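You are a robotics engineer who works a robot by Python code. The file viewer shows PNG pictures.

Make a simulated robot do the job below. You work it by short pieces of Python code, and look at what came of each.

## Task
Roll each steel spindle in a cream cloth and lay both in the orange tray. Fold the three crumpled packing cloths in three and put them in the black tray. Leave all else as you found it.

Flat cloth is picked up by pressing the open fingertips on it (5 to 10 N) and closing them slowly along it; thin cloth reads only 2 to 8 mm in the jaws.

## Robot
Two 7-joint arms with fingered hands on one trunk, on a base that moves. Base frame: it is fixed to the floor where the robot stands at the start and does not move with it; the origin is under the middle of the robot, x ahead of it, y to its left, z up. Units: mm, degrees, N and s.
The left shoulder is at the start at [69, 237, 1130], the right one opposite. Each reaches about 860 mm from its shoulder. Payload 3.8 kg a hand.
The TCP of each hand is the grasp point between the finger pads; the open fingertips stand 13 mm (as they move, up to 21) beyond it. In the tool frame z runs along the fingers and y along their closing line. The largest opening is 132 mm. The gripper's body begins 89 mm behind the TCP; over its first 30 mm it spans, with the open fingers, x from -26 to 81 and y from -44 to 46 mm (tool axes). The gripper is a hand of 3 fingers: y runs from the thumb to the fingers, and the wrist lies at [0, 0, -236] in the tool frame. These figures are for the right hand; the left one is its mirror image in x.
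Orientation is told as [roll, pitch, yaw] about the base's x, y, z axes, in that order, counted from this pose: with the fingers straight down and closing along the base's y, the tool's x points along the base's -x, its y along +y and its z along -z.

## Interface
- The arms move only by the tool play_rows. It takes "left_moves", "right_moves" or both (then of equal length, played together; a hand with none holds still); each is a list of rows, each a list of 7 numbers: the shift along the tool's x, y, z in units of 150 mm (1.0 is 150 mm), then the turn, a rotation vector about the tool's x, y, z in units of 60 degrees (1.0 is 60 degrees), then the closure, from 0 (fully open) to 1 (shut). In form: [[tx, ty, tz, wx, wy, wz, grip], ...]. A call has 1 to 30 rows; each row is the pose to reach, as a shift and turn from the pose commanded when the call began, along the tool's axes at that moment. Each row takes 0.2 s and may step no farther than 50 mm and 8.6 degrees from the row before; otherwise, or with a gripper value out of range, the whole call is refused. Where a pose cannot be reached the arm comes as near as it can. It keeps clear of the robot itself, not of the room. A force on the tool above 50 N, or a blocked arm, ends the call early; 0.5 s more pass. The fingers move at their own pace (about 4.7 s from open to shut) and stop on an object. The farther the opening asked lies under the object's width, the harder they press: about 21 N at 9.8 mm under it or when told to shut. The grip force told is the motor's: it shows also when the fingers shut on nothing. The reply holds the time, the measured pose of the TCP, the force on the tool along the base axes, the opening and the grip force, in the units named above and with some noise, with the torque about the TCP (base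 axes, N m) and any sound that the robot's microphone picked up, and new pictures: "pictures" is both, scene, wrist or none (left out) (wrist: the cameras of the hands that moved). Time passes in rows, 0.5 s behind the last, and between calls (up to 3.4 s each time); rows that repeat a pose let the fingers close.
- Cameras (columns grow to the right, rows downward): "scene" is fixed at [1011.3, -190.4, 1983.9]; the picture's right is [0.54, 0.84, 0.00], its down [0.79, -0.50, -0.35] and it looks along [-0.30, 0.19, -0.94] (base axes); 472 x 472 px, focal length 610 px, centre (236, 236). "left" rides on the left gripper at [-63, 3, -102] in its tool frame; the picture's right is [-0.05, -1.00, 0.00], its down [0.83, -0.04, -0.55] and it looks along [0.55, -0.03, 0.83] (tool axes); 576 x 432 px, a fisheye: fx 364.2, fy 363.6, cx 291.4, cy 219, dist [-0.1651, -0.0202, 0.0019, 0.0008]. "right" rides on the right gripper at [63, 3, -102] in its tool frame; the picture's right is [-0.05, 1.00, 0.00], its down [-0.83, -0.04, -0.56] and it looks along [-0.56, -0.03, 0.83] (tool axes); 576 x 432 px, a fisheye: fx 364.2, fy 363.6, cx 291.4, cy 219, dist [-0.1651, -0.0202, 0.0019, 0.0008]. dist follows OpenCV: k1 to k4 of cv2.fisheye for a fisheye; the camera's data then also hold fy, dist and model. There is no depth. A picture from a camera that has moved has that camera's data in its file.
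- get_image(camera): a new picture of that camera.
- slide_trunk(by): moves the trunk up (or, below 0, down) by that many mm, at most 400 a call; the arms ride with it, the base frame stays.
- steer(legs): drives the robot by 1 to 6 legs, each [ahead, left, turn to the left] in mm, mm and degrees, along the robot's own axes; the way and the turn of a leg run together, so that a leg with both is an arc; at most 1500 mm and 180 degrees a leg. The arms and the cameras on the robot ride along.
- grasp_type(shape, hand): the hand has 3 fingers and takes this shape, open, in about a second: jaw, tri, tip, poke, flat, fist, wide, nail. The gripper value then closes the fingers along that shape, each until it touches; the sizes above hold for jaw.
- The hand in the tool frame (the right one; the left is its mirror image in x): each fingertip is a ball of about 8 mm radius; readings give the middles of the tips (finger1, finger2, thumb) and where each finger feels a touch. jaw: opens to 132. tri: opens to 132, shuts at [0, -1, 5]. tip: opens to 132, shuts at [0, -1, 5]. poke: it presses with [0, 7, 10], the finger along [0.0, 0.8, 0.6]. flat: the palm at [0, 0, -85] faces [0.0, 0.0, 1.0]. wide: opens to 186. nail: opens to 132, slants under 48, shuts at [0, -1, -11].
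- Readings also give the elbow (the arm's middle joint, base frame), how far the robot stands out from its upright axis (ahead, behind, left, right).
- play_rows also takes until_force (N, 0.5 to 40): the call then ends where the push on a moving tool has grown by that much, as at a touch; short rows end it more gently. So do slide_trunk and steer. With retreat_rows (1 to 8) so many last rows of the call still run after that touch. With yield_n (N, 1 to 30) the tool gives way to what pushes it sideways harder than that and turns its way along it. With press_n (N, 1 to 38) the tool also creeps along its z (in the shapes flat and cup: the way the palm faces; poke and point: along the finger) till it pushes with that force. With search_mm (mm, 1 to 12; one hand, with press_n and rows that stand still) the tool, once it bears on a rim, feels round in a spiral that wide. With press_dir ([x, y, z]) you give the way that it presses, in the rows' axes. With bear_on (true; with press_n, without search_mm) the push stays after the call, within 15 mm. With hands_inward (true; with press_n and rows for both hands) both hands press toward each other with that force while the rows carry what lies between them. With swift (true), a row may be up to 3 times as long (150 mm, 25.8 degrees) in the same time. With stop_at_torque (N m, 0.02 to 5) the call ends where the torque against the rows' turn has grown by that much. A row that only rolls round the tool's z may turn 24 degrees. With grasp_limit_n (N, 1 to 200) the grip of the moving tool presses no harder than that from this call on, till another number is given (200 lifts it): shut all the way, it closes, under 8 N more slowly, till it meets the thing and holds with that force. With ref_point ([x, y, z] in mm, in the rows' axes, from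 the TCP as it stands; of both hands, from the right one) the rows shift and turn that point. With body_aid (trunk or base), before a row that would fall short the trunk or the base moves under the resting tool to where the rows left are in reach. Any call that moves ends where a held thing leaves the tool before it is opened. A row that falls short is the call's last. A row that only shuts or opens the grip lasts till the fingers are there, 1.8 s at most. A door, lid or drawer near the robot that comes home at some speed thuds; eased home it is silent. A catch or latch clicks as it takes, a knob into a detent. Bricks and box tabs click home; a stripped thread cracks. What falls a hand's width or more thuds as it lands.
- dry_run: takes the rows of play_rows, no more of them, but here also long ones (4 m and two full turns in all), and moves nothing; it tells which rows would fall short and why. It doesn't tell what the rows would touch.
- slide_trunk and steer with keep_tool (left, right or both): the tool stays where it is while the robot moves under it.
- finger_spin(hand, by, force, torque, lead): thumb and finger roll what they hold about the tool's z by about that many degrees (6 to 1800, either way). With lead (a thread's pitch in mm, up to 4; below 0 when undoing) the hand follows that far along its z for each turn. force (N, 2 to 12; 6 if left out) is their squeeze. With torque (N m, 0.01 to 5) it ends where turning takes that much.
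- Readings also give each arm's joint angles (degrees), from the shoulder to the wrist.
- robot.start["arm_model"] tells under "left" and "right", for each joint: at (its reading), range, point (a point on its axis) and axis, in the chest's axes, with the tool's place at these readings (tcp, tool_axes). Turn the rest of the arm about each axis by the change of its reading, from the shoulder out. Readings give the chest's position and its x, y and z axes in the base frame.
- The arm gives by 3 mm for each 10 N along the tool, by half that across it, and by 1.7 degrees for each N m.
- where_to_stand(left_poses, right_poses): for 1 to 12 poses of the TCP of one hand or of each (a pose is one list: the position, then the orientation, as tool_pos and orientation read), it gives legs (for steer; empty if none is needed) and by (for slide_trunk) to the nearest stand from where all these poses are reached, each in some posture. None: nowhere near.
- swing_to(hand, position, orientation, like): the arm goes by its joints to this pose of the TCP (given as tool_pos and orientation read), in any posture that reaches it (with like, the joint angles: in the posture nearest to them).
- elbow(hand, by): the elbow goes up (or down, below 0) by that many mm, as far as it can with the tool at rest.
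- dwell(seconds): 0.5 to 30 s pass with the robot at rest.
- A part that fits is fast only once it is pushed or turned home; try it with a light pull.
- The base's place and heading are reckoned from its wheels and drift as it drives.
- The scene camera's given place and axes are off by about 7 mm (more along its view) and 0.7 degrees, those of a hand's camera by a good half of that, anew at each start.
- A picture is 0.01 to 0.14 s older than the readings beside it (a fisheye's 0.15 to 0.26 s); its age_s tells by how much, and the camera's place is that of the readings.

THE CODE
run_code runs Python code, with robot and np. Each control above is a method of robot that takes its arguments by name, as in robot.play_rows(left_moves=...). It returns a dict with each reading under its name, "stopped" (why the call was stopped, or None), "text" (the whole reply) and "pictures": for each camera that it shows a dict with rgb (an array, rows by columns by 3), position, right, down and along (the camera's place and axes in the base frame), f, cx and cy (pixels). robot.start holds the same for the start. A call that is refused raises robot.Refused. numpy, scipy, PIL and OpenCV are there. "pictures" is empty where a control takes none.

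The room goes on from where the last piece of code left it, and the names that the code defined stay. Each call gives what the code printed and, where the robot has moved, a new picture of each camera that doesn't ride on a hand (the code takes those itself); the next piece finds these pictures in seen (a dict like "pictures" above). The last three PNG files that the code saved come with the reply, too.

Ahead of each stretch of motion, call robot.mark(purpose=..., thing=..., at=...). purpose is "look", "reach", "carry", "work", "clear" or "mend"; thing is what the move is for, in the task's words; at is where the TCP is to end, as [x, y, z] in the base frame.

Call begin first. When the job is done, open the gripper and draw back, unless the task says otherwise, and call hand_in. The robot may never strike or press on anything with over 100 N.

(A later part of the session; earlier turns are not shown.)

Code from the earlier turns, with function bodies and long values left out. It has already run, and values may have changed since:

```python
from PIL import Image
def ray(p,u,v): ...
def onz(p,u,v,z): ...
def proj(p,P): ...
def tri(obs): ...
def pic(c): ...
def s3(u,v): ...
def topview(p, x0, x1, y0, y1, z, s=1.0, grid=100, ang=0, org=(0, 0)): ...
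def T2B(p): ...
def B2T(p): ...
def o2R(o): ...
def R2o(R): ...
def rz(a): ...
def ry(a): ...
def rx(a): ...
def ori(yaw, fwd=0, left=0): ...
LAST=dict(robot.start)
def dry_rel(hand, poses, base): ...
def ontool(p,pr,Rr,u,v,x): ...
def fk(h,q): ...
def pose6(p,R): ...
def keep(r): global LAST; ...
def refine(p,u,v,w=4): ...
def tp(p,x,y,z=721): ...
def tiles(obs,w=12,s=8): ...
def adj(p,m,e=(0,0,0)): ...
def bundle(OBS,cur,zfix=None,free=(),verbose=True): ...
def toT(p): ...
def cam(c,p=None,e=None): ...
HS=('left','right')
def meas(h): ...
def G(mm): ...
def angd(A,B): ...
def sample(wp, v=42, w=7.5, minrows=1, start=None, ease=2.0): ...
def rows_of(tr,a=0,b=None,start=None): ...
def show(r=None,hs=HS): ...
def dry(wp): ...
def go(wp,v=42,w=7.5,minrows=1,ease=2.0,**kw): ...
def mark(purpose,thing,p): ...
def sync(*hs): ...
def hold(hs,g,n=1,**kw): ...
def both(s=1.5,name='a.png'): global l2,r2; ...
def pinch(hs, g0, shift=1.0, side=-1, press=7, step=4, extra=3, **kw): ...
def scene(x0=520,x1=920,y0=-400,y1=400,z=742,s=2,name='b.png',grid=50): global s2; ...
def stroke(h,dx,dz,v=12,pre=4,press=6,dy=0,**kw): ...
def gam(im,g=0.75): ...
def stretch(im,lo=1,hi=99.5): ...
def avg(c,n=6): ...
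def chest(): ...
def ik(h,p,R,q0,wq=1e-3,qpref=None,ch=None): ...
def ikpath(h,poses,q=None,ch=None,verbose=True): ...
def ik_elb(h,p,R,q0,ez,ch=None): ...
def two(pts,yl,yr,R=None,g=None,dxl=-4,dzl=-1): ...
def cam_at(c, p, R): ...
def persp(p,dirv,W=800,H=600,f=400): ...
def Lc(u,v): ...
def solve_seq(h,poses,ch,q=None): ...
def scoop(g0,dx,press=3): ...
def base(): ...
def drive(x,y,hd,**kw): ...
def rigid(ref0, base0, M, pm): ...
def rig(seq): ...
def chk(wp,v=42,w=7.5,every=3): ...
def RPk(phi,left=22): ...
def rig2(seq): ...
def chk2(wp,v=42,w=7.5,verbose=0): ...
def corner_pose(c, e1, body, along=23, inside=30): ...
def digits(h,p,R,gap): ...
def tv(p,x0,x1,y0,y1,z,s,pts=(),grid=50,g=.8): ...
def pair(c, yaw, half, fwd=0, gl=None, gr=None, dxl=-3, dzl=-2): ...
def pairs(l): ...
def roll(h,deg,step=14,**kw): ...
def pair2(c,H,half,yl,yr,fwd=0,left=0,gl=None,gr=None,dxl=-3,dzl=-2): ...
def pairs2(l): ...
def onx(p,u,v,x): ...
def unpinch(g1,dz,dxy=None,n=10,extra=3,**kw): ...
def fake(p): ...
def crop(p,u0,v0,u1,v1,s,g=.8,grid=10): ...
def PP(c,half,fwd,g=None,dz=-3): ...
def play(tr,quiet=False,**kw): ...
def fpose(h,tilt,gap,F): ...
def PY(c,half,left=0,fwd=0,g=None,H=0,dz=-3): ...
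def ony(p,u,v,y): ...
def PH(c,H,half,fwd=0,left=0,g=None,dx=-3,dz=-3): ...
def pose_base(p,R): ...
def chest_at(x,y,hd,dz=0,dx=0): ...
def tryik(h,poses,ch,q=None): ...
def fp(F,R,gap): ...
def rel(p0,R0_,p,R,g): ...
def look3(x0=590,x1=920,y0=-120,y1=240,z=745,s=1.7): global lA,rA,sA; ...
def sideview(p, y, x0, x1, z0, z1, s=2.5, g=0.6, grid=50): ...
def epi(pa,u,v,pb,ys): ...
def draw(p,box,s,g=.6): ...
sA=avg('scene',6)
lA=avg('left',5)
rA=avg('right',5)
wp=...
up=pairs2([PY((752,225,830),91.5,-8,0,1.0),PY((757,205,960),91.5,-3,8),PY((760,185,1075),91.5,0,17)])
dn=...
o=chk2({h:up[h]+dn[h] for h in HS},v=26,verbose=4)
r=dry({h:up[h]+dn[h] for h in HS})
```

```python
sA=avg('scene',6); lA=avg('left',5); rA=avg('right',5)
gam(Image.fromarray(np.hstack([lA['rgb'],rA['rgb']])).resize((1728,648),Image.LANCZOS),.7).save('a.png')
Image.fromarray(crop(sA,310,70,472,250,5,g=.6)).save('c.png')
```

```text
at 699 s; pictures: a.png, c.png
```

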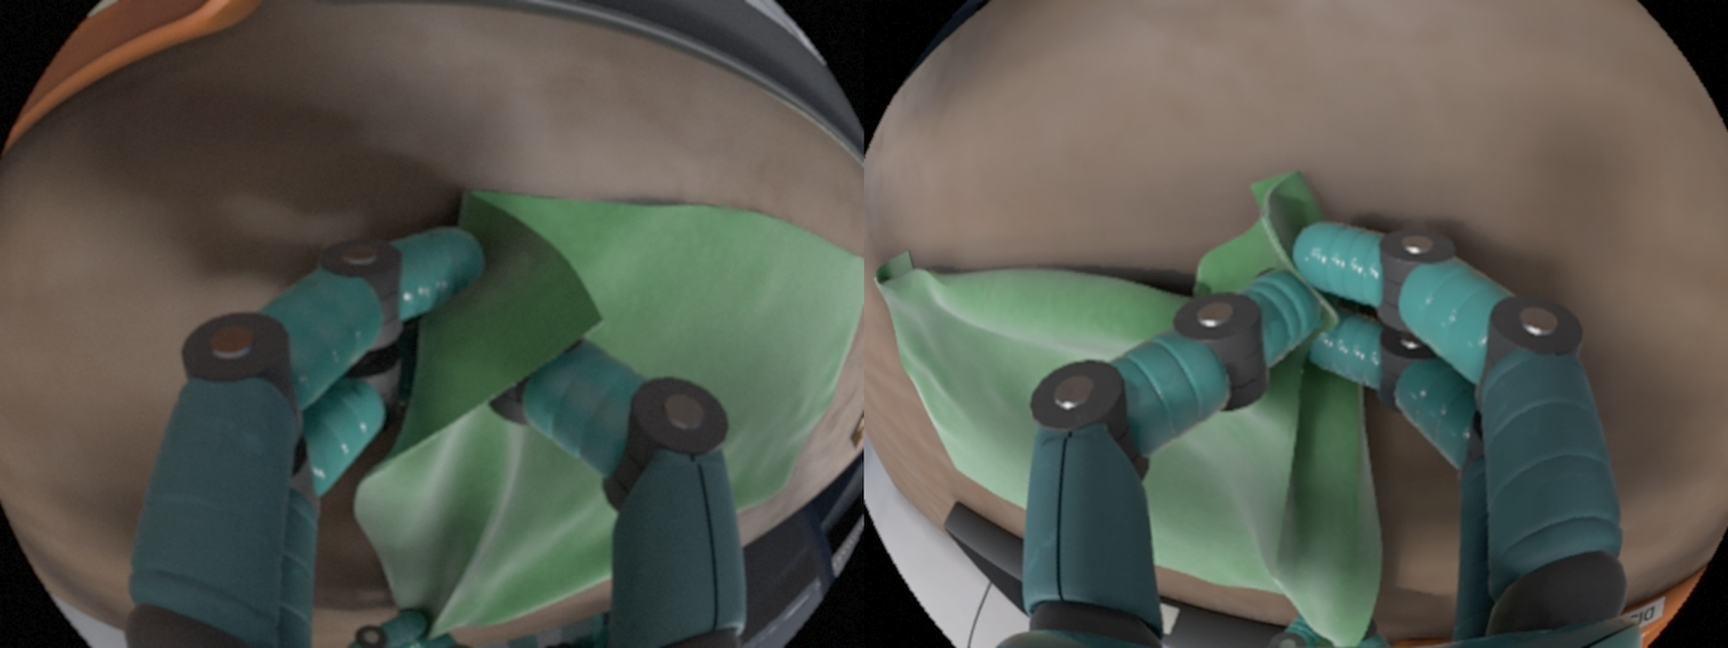

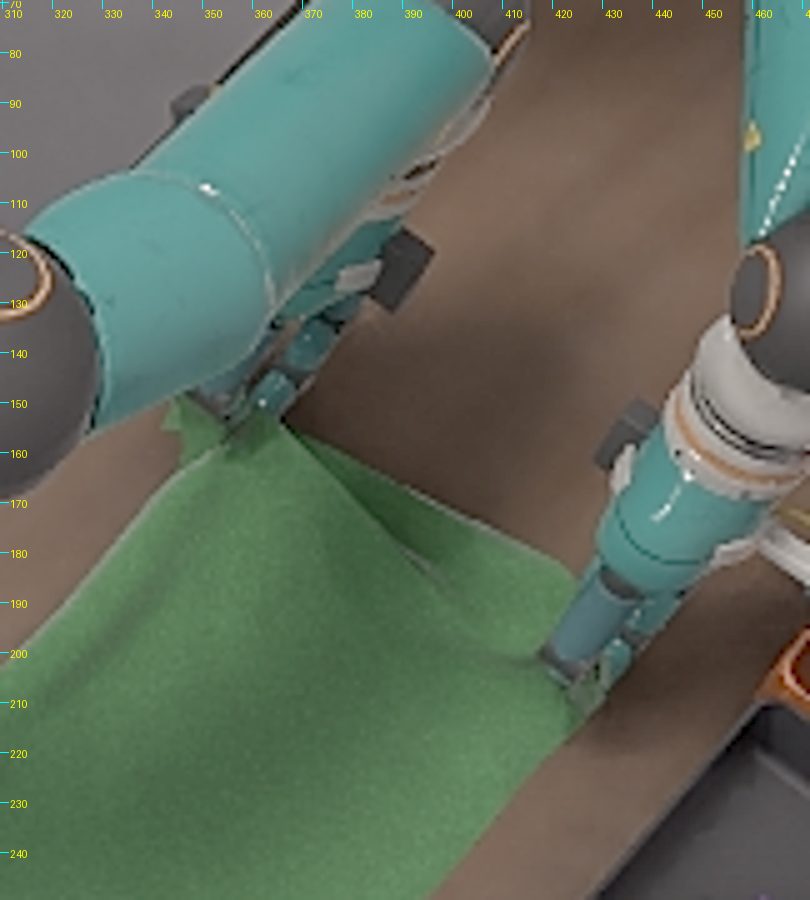

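```python
up=pairs2([PY((752,236,830),91.5,-8,0,1.0),PY((757,240,960),91.5,-3,8),PY((760,240,1075),91.5,0,17)])
dn=pairs2([PY((759,230,1040),91.5,2,15),PY((756,182,998),91.5,5,10),PY((753,52,888),91.5,9,3),PY((751,-48,805),91.5,12,0),PY((750,-95,773),91.5,13,0)])
o=chk2({h:up[h]+dn[h] for h in HS},v=26)
r=dry({h:up[h]+dn[h] for h in HS})
if 'every row' in r['text'] and o['left'][1][:,1].max()<540:
    mark('mend','green packing cloth',(848,240,1072))
    go(up,v=30)
```

```text
left 31 rows; maxerr 0.0 at 29 margins [ 50.  26.  60.  33.  71.  21. 131.] elbow min [ 621.  111. 1067.] max [ 741.  489. 1221.] q end [110.   3. -87.  47. -93.  89. -21.]
right 31 rows; maxerr 0.0 at 13 margins [ 23.  11.  56.   6.  61.  19. 148.] elbow min [ 645. -431. 1097.] max [ 728.   -6. 1275.] q end [ 96.  66. -91. 138.  70. -60.   5.]
DRY: ['every row is in reach']
t 701.8 stopped: None
 left: p [ 849.2  238.8 1069.4] cmd err [ 0.7 -1.2 -2.6] 0.3deg F [-1.8 -0.3 -0.8] gap 0.0 grip 20.9 elbow [ 622.  480. 1221.] q [120.6, 79.8, -67.9, 109.8, -81.5, 94.1, -30.2]
 right: p [ 667.5  239.6 1072.2] cmd err [-1.  -0.4 -2.8] 0.2deg F [ 1.  -0.2 -0.3] gap 5.2 grip 21.2 elbow [ 645.  -55. 1276.] q [147.9, 6.4, -70.8, 76.8, 102.3, -95.4, 12.9]
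 > left joints allow a turn about the tool's z of: [140.0, -200.0]
 > right joints allow a turn about the tool's z of: [170.0, -180.0]
at 702 s; pictures: scene
```

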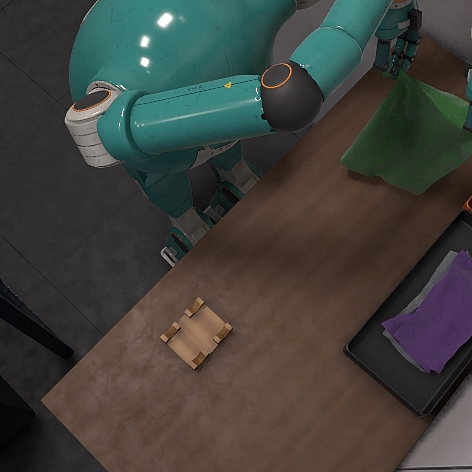

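```python
sA=avg('scene',6); lA=avg('left',5); rA=avg('right',5)
gam(Image.fromarray(np.hstack([lA['rgb'],rA['rgb']])).resize((1728,648),Image.LANCZOS),.7).save('a.png')
Image.fromarray(crop(sA,322,50,472,220,6,g=.6)).save('c.png')
```

```text
at 706 s; pictures: a.png, c.png
```

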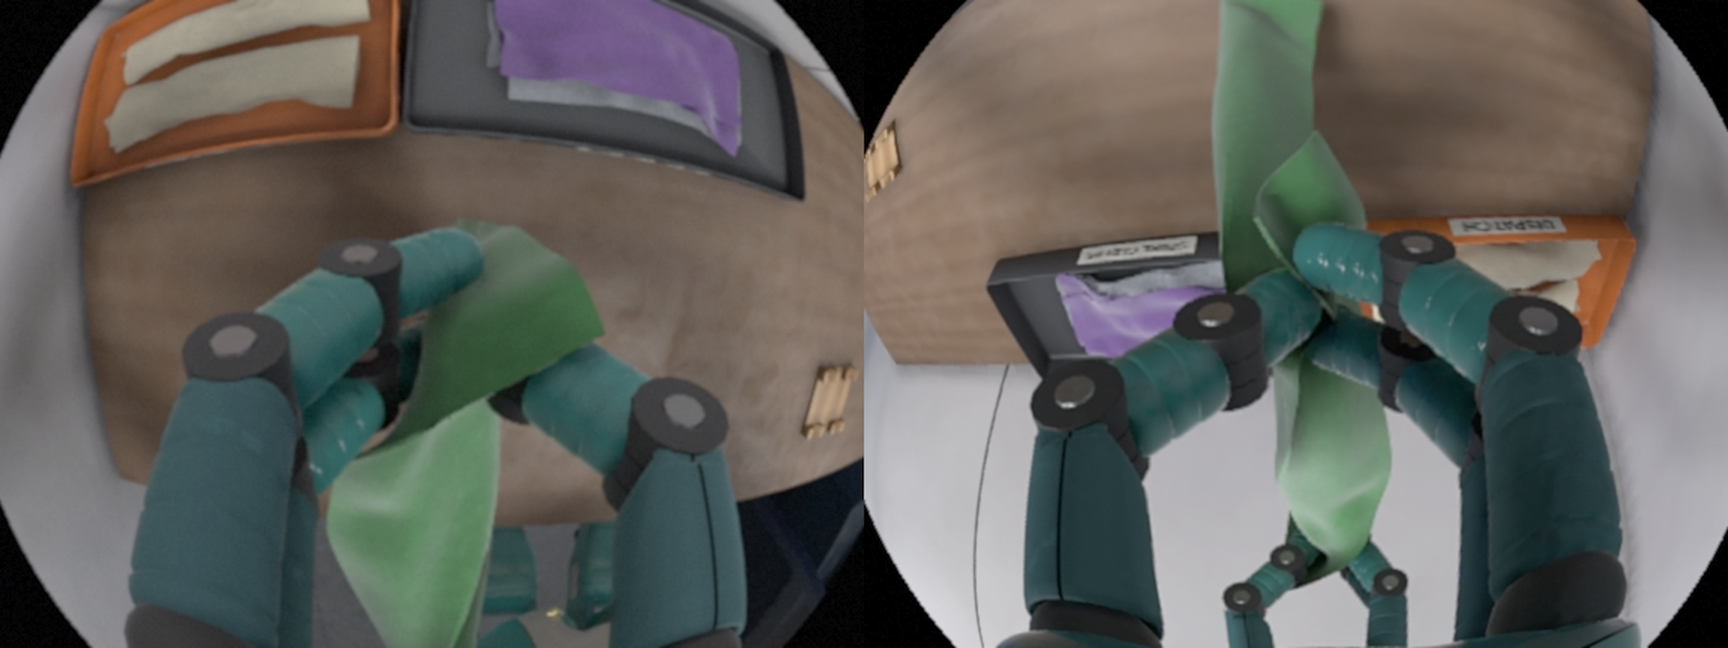

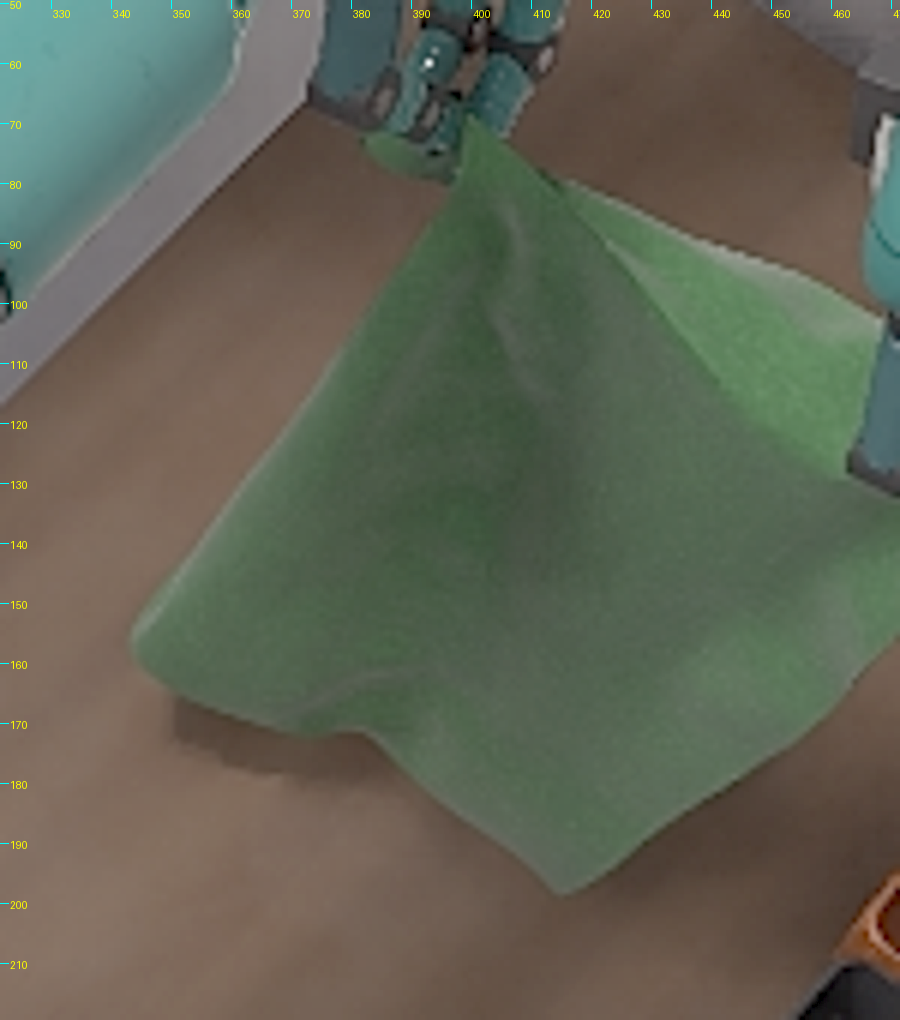

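```python
mark('work','green packing cloth',(838,-95,770))
r=go(dn,v=[20,22,24,22,18])
look3(570,920,-170,260,744,1.45)
```

```text
t 710.4 stopped: None
 left: p [838.5 -96.3 766.1] cmd err [ 0.  -1.3 -3.9] 0.2deg F [-1.3 -0.4 -0.4] gap 0.0 grip 20.6 elbow [ 704.  110. 1063.] q [109.9, 2.4, -86.2, 46.7, -93.4, 88.9, -21.2]
 right: p [656.8 -95.1 770.1] cmd err [-1.7 -0.1 -2.9] 0.3deg F [0.3 0.3 0.9] gap 4.9 grip 21.1 elbow [ 655. -430. 1098.] q [95.9, 66.2, -91.7, 137.5, 69.7, -59.9, 5.6]
 > left joints allow a turn about the tool's z of: [150.0, -190.0]
 > right joints allow a turn about the tool's z of: [170.0, -220.0]
at 710 s; pictures: scene, a.png, b.png
```

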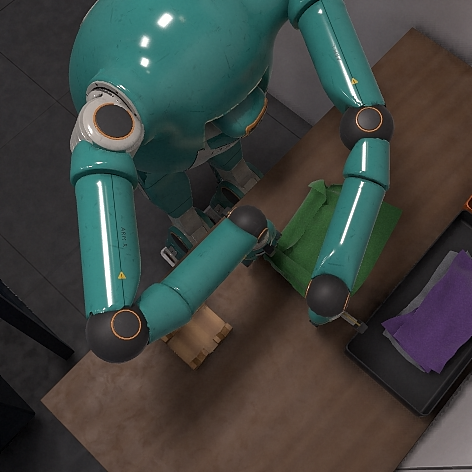

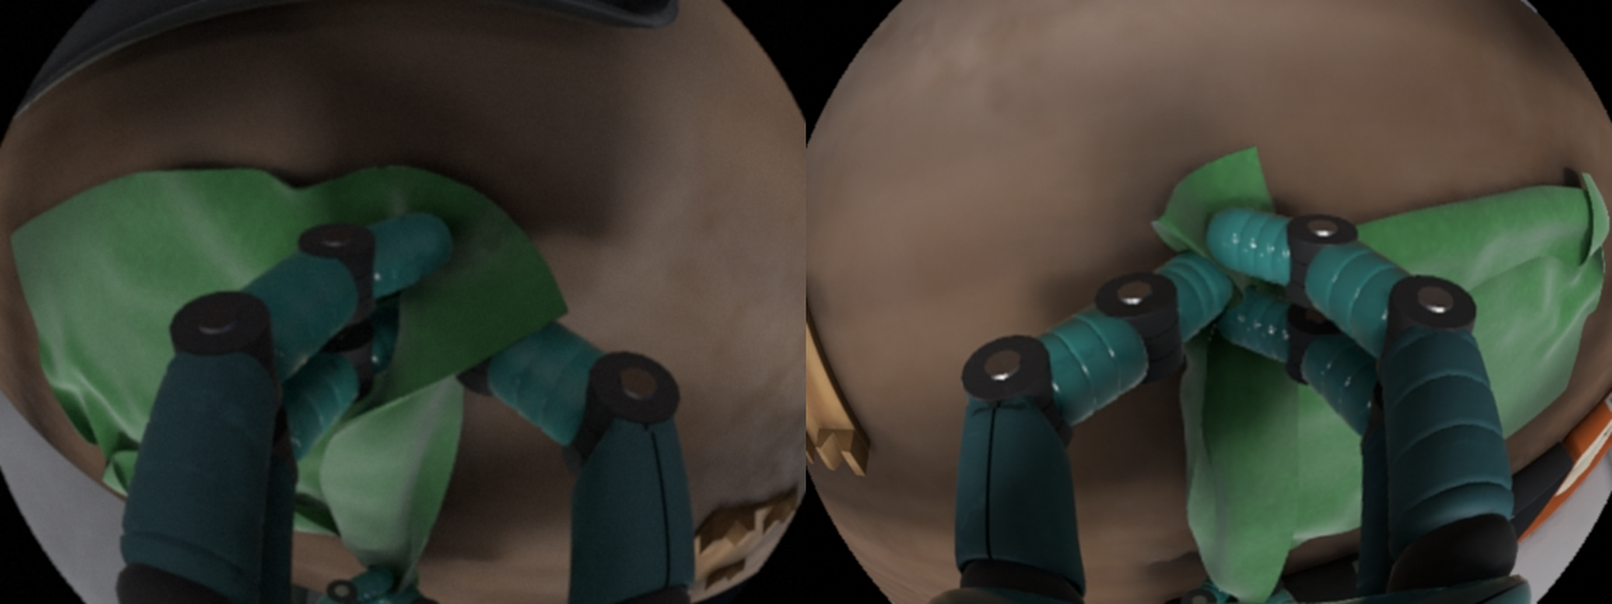

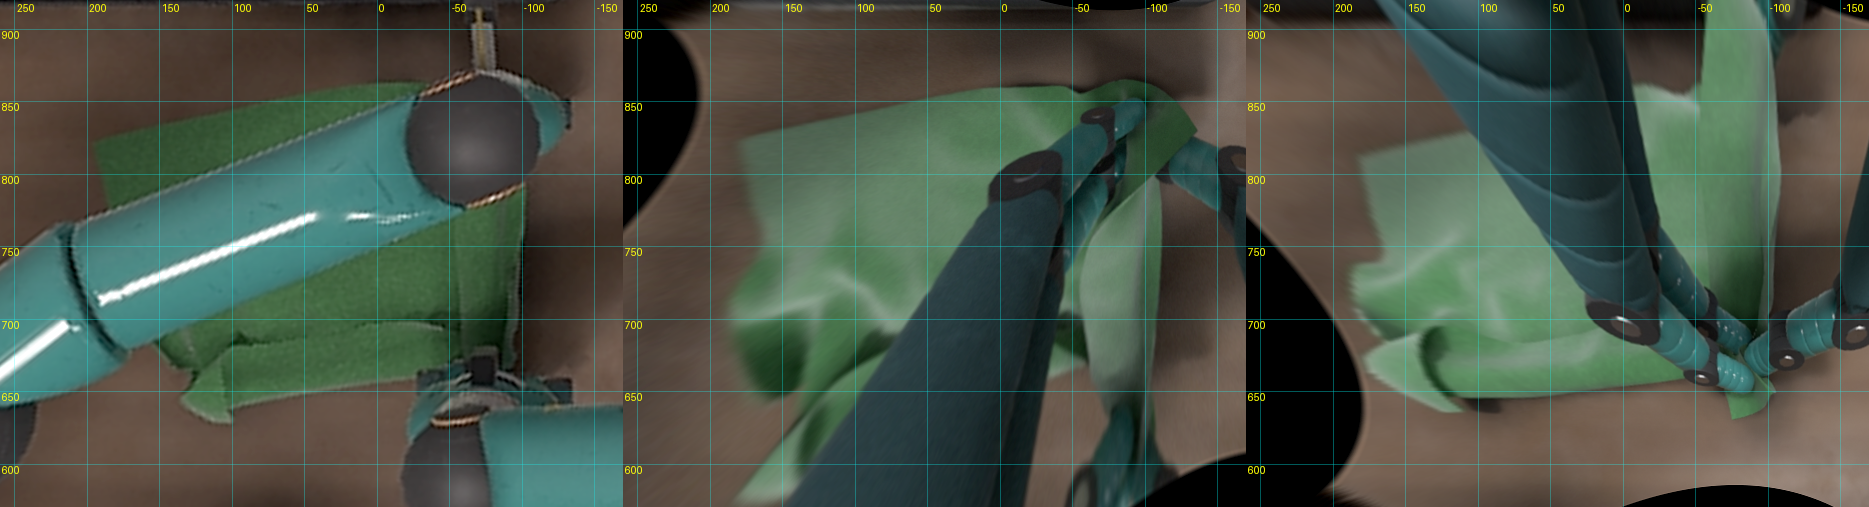

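```python
sA=avg('scene',12); rA=avg('right',8); lA=avg('left',8)
tv(sA,600,760,-60,190,750,5,g=.6).save('a.png')
Image.fromarray(np.hstack([crop(rA,466,100,576,260,6,g=.6),crop(lA,10,220,120,380,6,g=.6)])).save('b.png')
Image.fromarray(crop(sA,285,165,355,235,12,g=.6)).save('c.png')
```

```text
at 710 s; pictures: a.png, b.png, c.png
```

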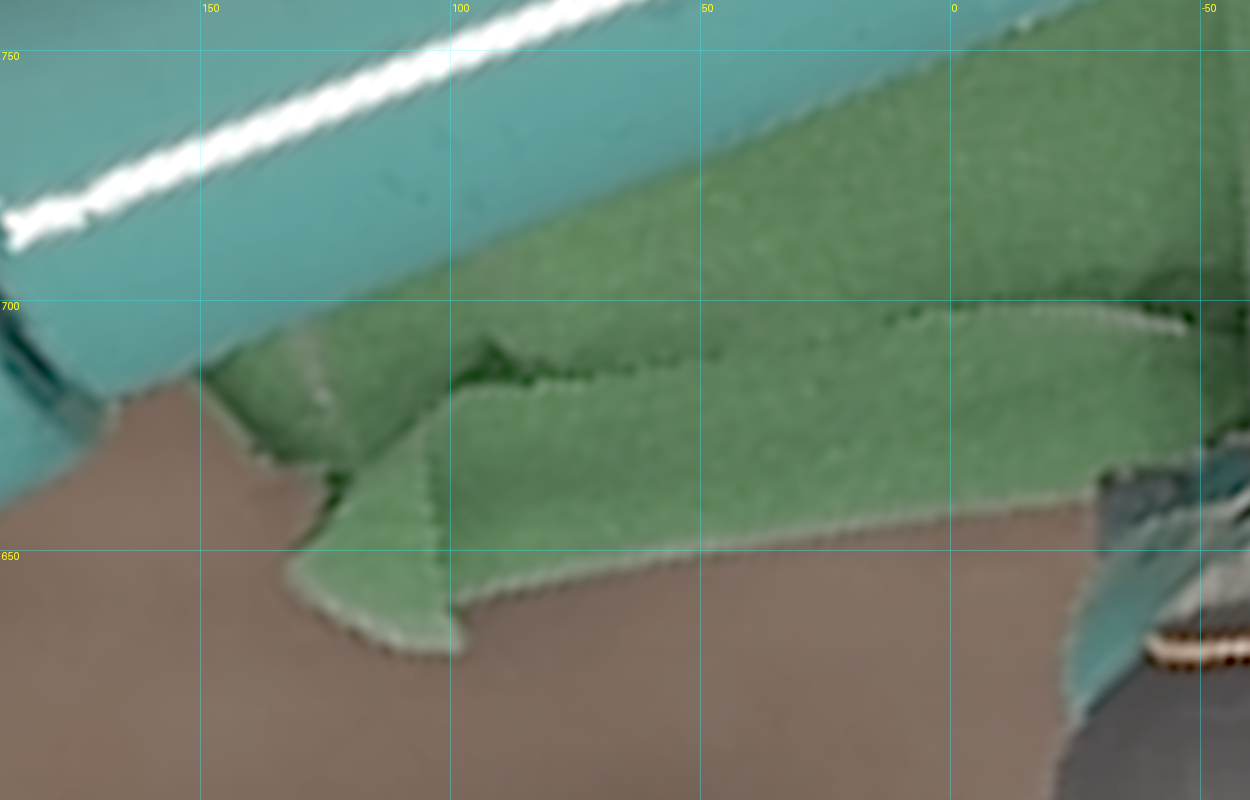

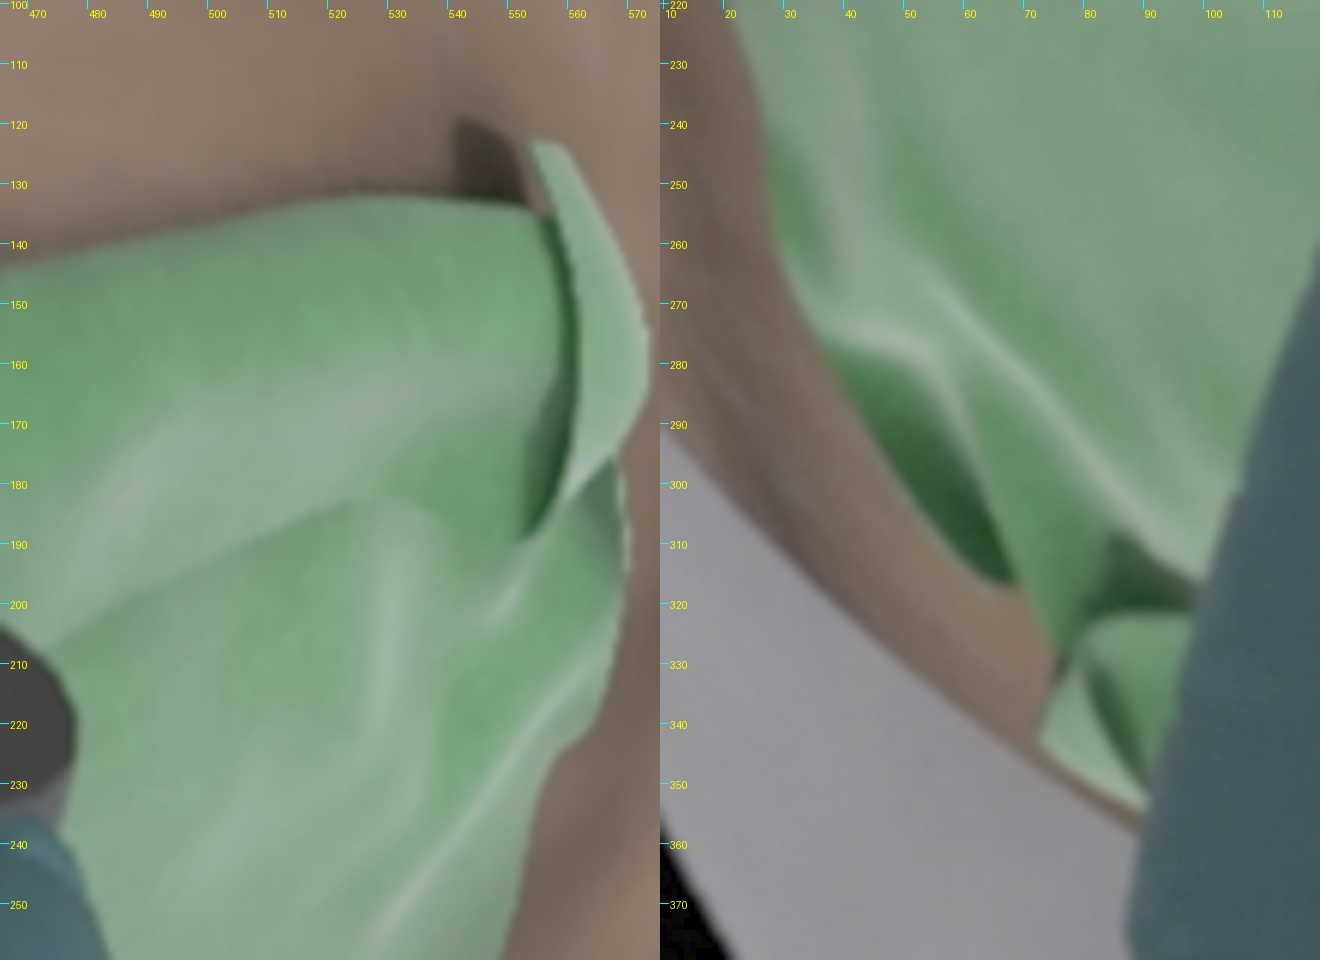

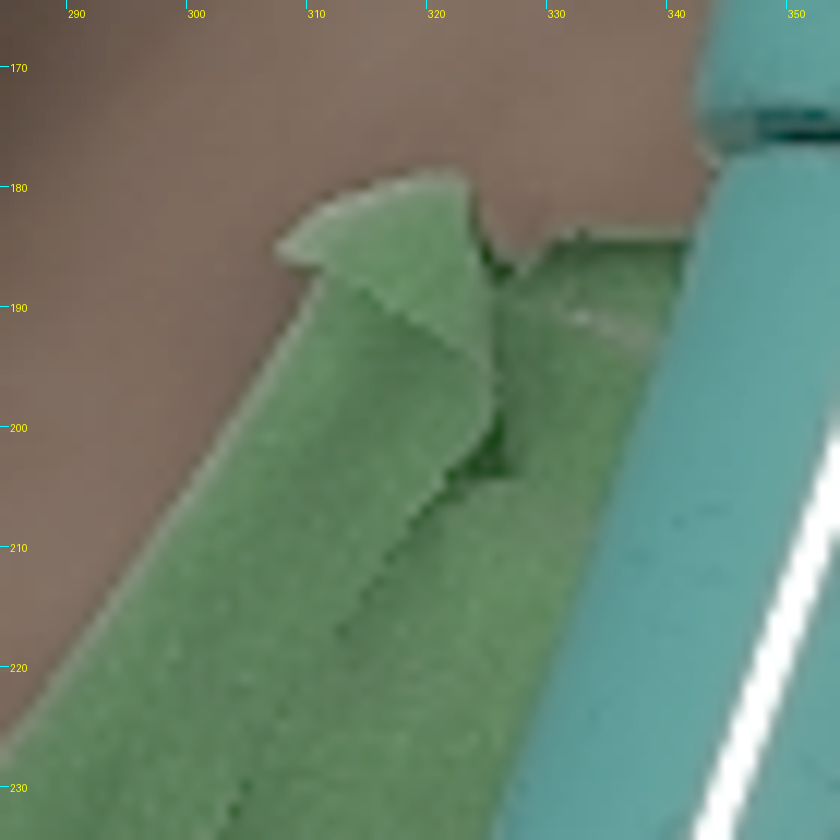

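```python
g=G(26)
wp1={'left':[((838.5,-99,769),ori(0,0,11),g)],'right':[((658,-98,772),ori(0,0,11),g)]}
wp2={'left':[((838,-122,766),ori(0,0,1),g),((838,-126,800),ori(0,0,0),G(40)),((790,-40,850),ori(22),G(50)),((688,88,835),ori(60),G(50))],
     'right':[((656,-124,769),ori(0,0,1),g),((654,-128,803),ori(0,0,0),G(40)),((656,-122,840),ori(0),G(50)),((660,-112,850),ori(0),G(50))]}
tr1=sample(wp1,v=10,minrows=4);st={h:list(tr1[h][-1]) for h in HS}
tr2=sample(wp2,v=[9,16,32,36],w=6,start=st)
o=chk2({h:wp1[h]+wp2[h] for h in HS},v=20)
r=dry({h:wp1[h]+wp2[h] for h in HS})
if 'every row' in r['text']:
    mark('clear','green packing cloth',(688,88,835))
    play({h:tr1[h]+tr2[h] for h in HS})
    look3(540,900,-190,240,744,1.45)
```

```text
left 19 rows; maxerr 0.0 at 6 margins [ 59.  27.  62.  15.  69.  28. 101.] elbow min [ 710.  121. 1060.] max [ 741.  384. 1110.] q end [102.  53. -78. 129. -95.  84.  71.]
right 19 rows; maxerr 0.0 at 1 margins [ 59.  81.  53.   3.  76.  39. 163.] elbow min [ 661. -423. 1101.] max [ 673. -402. 1159.] q end [111.  64. -87. 139.  88. -76.   8.]
DRY: ['every row is in reach']
t 715.1 stopped: None
 left: p [688.   86.3 832.3] cmd err [-0.  -1.7 -2.7] 0.4deg F [-0.4 -0.7 -0.3] gap 49.0 grip 0.0 elbow [ 715.  382. 1107.] q [102.7, 52.1, -79.5, 128.8, -95.3, 83.2, 70.4]
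 right: p [ 658.9 -112.1  846.6] cmd err [-1.1 -0.1 -3.4] 0.2deg F [-0.2  0.3  0.6] gap 49.3 grip 0.0 elbow [ 673. -402. 1156.] q [109.9, 63.9, -87.5, 139.2, 87.0, -75.9, 8.6]
 > left joints allow a turn about the tool's z of: [240.0, -100.0]
 > right joints allow a turn about the tool's z of: [160.0, -180.0]
at 715 s; pictures: scene, a.png, b.png
```

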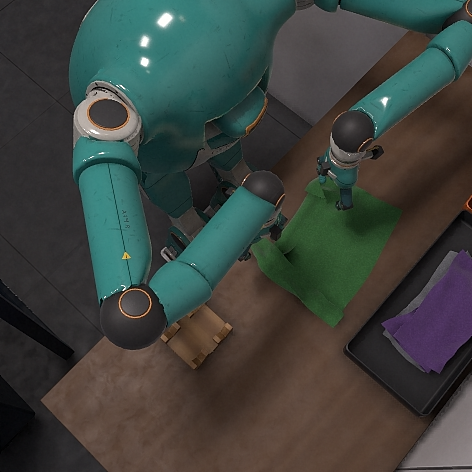

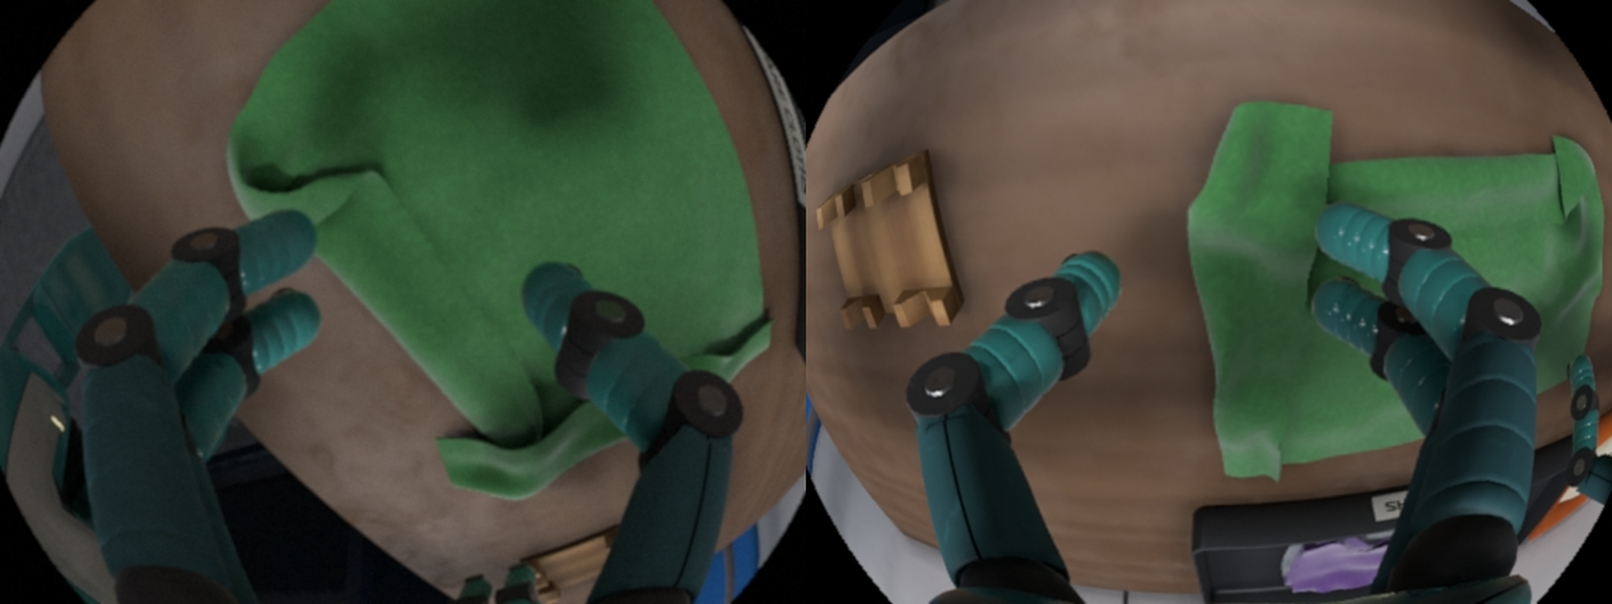

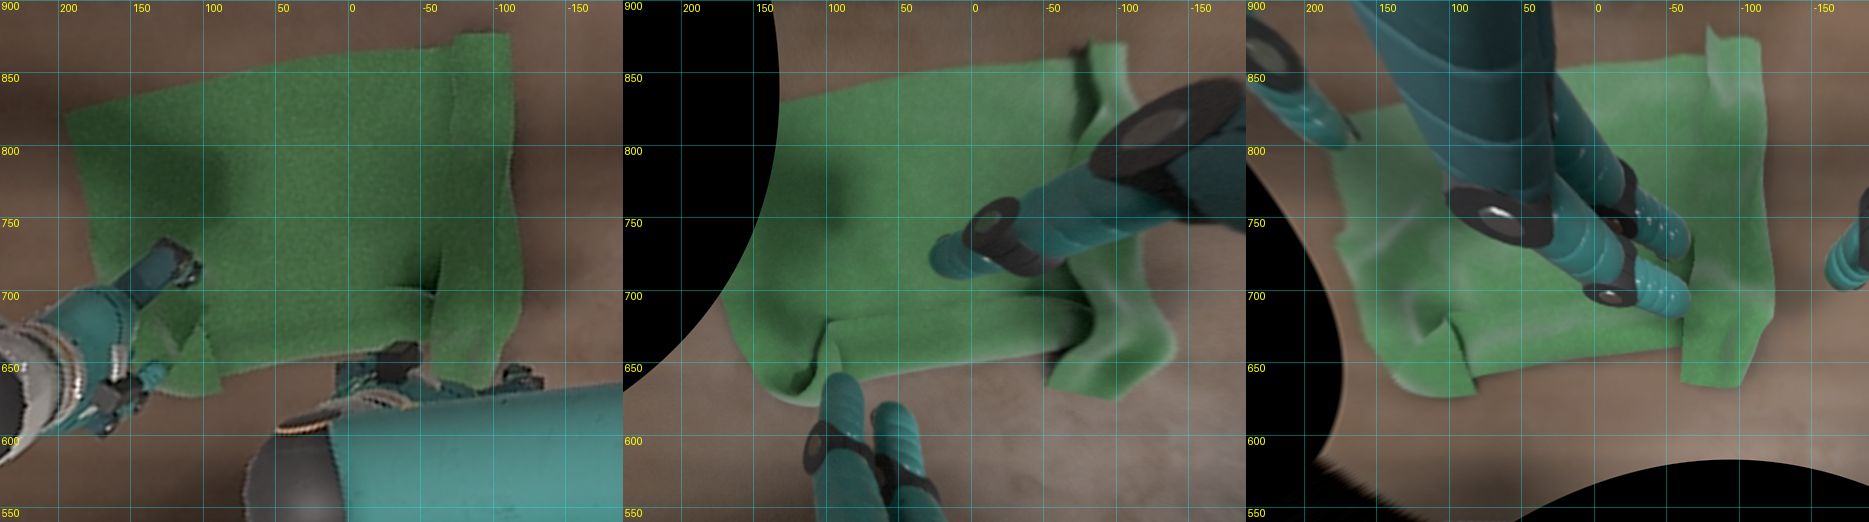

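```python
sA=avg('scene',10); rA=avg('right',8); lA=avg('left',8)
Image.fromarray(np.hstack([crop(lA,150,80,310,220,5,g=.6),crop(lA,290,260,450,400,5,g=.6)])).save('a.png')
Image.fromarray(np.hstack([crop(rA,260,60,420,200,5,g=.6),crop(rA,476,70,576,210,5,g=.6)])).save('b.png')
Image.fromarray(crop(sA,240,165,350,335,7,g=.6)).save('c.png')
print('G2',tri([(rA,375.7,80),(lA,313,314)]))
```

```text
G2 (array([635.3, -57.8, 740.6]), [2.5, 2.5])
at 715 s; pictures: a.png, b.png, c.png
```

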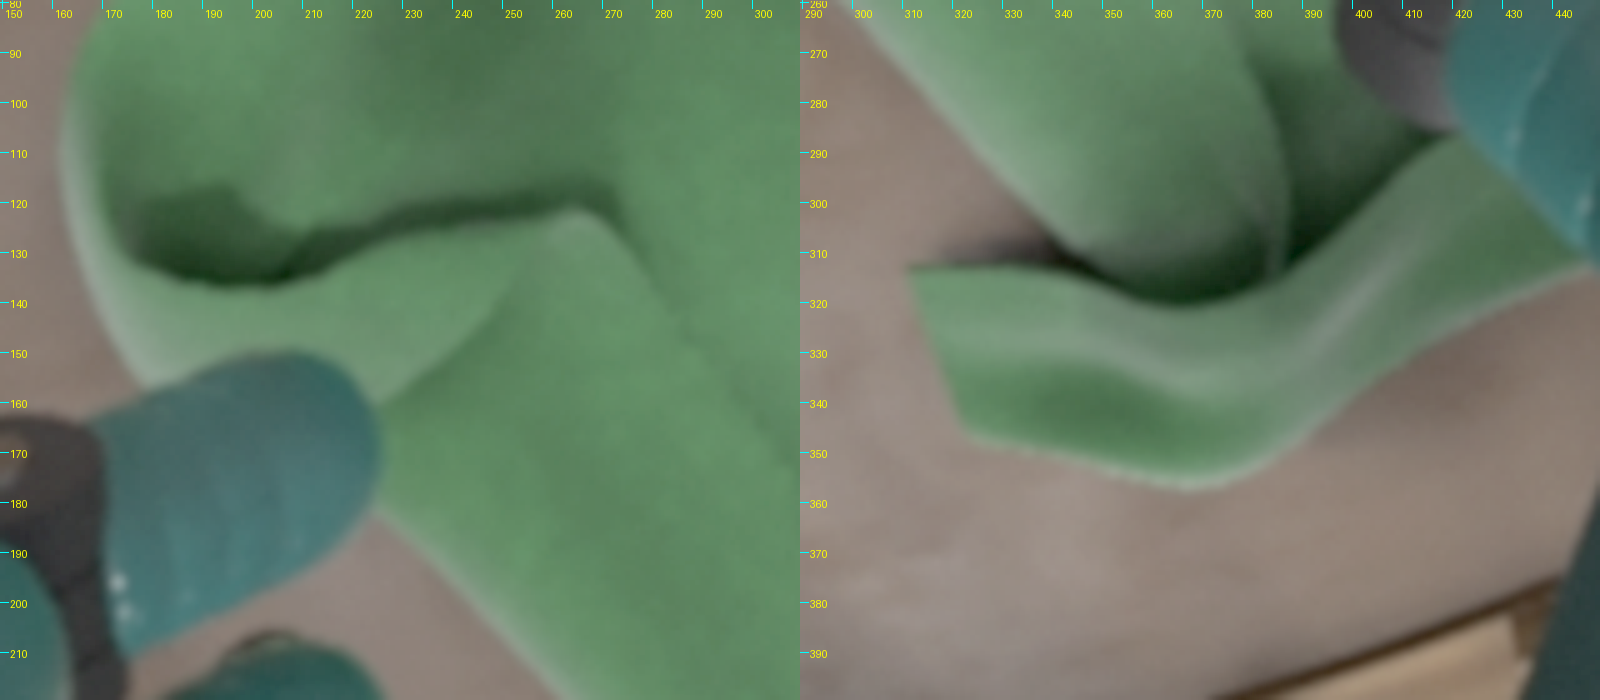

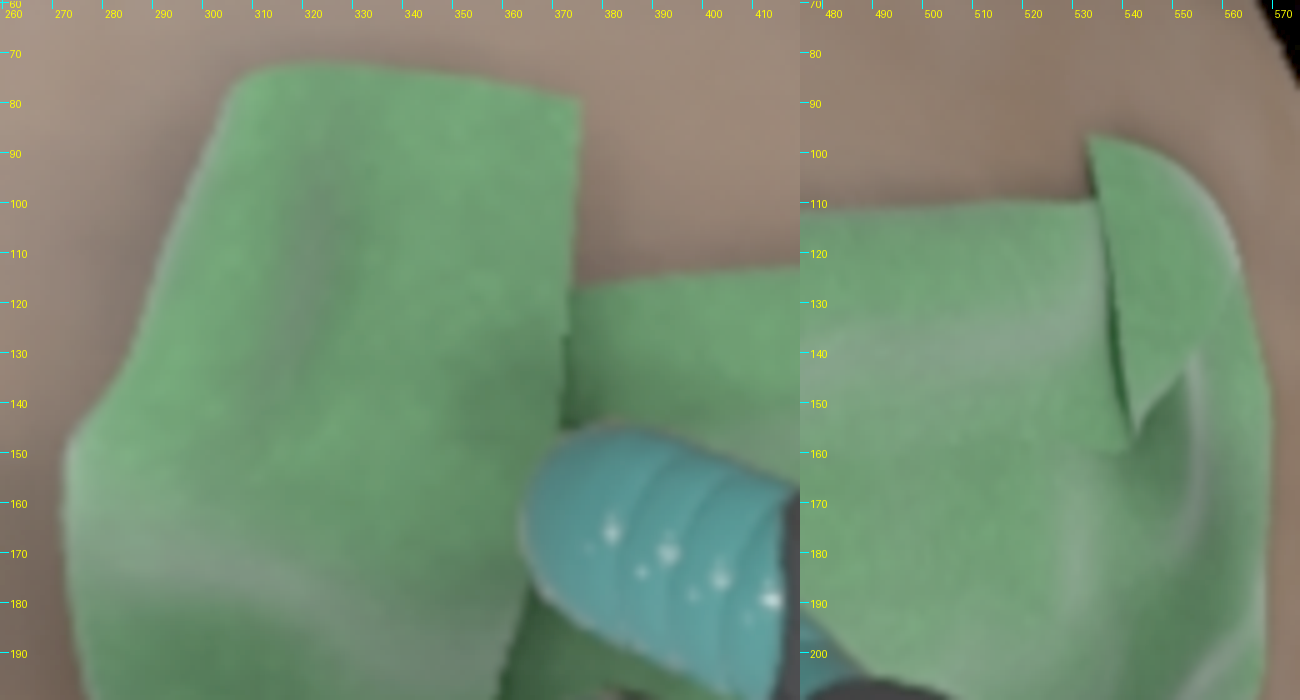

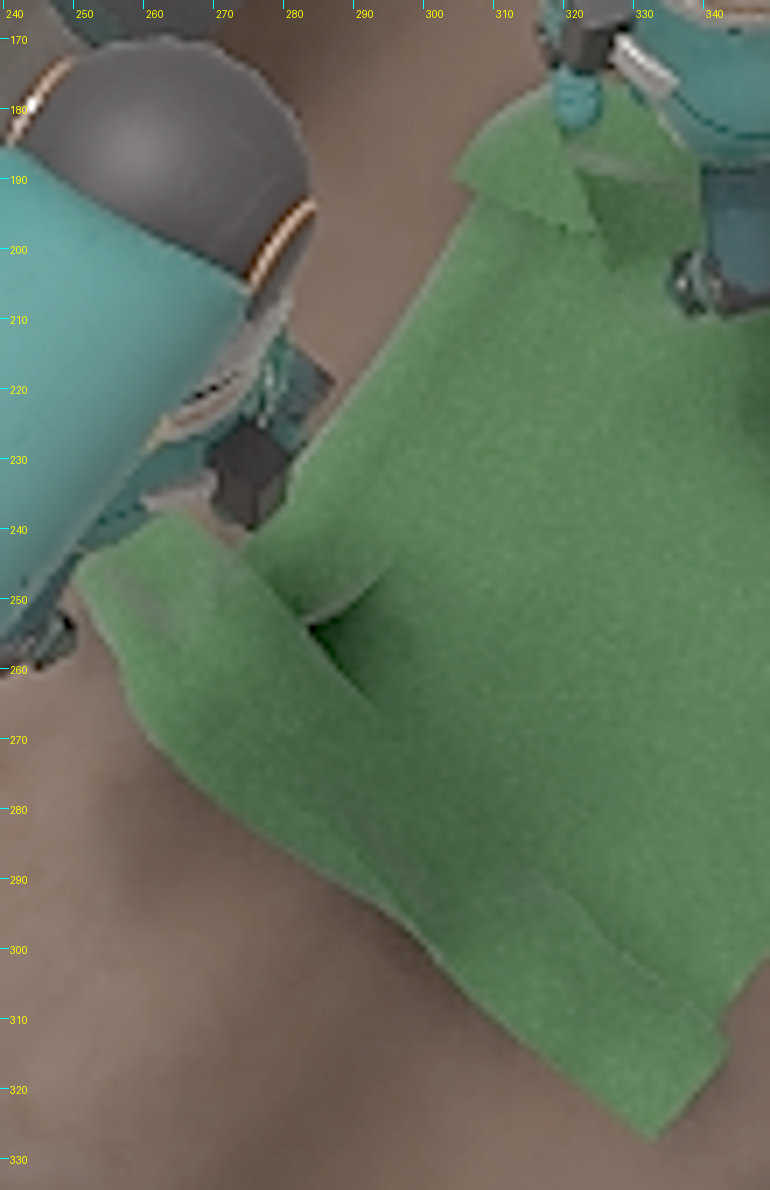

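```python
def tp(T,R,gap): return (np.array(T,float)-R@np.array([0,-(gap/2+8.5),4]),R,G(gap))
def f2(F,R,gap,s=-12): return (np.array(F,float)-R@np.array([s,gap/2+8,5]),R,G(gap))
Rr=ori(0,-16,-14)
Rl=rz(52)@ori(0,0,2.5)
wpa={'right':[f2((648,-70,790),Rr,34),f2((647,-71,756),Rr,34)],'left':[tp((698,64,785),Rl,56),tp((698,64,753),Rl,56)]}
wpb={'right':[f2((633,-180,752),Rr,34)],'left':[tp((698,64,749),rz(52)@ori(0,0,.6),126)]}
print(wpa,wpb['right'][0][0],wpb['left'][0][0])
o=chk2({h:wpa[h]+wpb[h] for h in HS},v=20,verbose=3)
r=dry({h:wpa[h]+wpb[h] for h in HS})
ims=[np.array(tv(lA,590,760,10,190,746,4,digits('left',wpa['left'][1][0],Rl,56),g=.6)),np.array(tv(rA,590,760,-200,-20,744,4,digits('right',wpa['right'][1][0],Rr,34),g=.6))]
Image.fromarray(np.hstack(ims)).save('a.png')
print([k for k in LAST if 'torque' in k])
```

```text
{'right': [(array([637.84304643, -92.29444936, 803.92098495]), array([[-0.9612617 ,  0.        , -0.27563736],
       [ 0.06668271,  0.97029573, -0.23255025],
       [ 0.26744975, -0.2419219 , -0.93270812]]), 0.7424242424242424), (array([636.84304643, -93.29444936, 769.92098495]), array([[-0.9612617 ,  0.        , -0.27563736],
       [ 0.06668271,  0.97029573, -0.23255025],
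       [ 0.26744975, -0.2419219 , -0.93270812]]), 0.7424242424242424)], 'left': [(array([669.4024731 ,  86.34283672, 790.58830053]), array([[-0.61566148, -0.78726074, -0.03437255],
       [-0.78801075,  0.6150755 ,  0.02685478],
       [ 0.        ,  0.04361939, -0.99904822]]), 0.5757575757575757), (array([669.4024731 ,  86.34283672, 758.58830053]), array([[-0.61566148, -0.78726074, -0.03437255],
       [-0.78801075,  0.6150755 ,  0.02685478],
       [ 0.        ,  0.04361939, -0.99904822]]), 0.5757575757575757)]} [ 622.84304643 -202.29444936  765.92098495] [641.69332794 107.99159356 753.74851324]
left 12 rows; maxerr 0.0 at 10 margins [ 68.  71.  59.  10.  53.  32. 102.] elbow min [ 704.  369. 1056.] max [ 716.  392. 1105.] q end [  94.   51.  -88.  134. -111.   79.   69.]
    0 [683.  88. 829.] [102.  52. -80. 130. -96.  83.  70.] [ 714.  382. 1105.] 0.0
    3 [669.  86. 783.] [  99.   49.  -85.  128. -101.   81.   65.] [ 716.  371. 1076.] 0.0
    6 [667.  88. 756.] [  96.   48.  -87.  127. -106.   80.   65.] [ 714.  372. 1059.] 0.0
    9 [653.  99. 754.] [  94.   50.  -88.  131. -109.   79.   68.] [ 708.  383. 1057.] 0.0
right 12 rows; maxerr 0.0 at 2 margins [ 60.  68.  48.   7.  65.  31. 162.] elbow min [ 666. -416. 1096.] max [ 718. -318. 1154.] q end [102.  64. -99. 131.  89. -80.  -2.]
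    0 [ 655. -107.  843.] [110.  61. -88. 137.  90. -78.   9.] [ 684. -387. 1154.] 0.0
    3 [638. -92. 796.] [107.  46. -93. 121.  99. -84.   7.] [ 717. -320. 1112.] 0.0
    6 [ 635. -102.  768.] [104.  46. -95. 121.  95. -82.   6.] [ 715. -326. 1096.] 0.0
    9 [ 628. -159.  766.] [103.  56. -98. 127.  92. -81.   3.] [ 691. -378. 1106.] 0.0
DRY: ['every row is in reach']
['left_wrist_torque', 'right_wrist_torque']
at 715 s; pictures: scene, a.png
```

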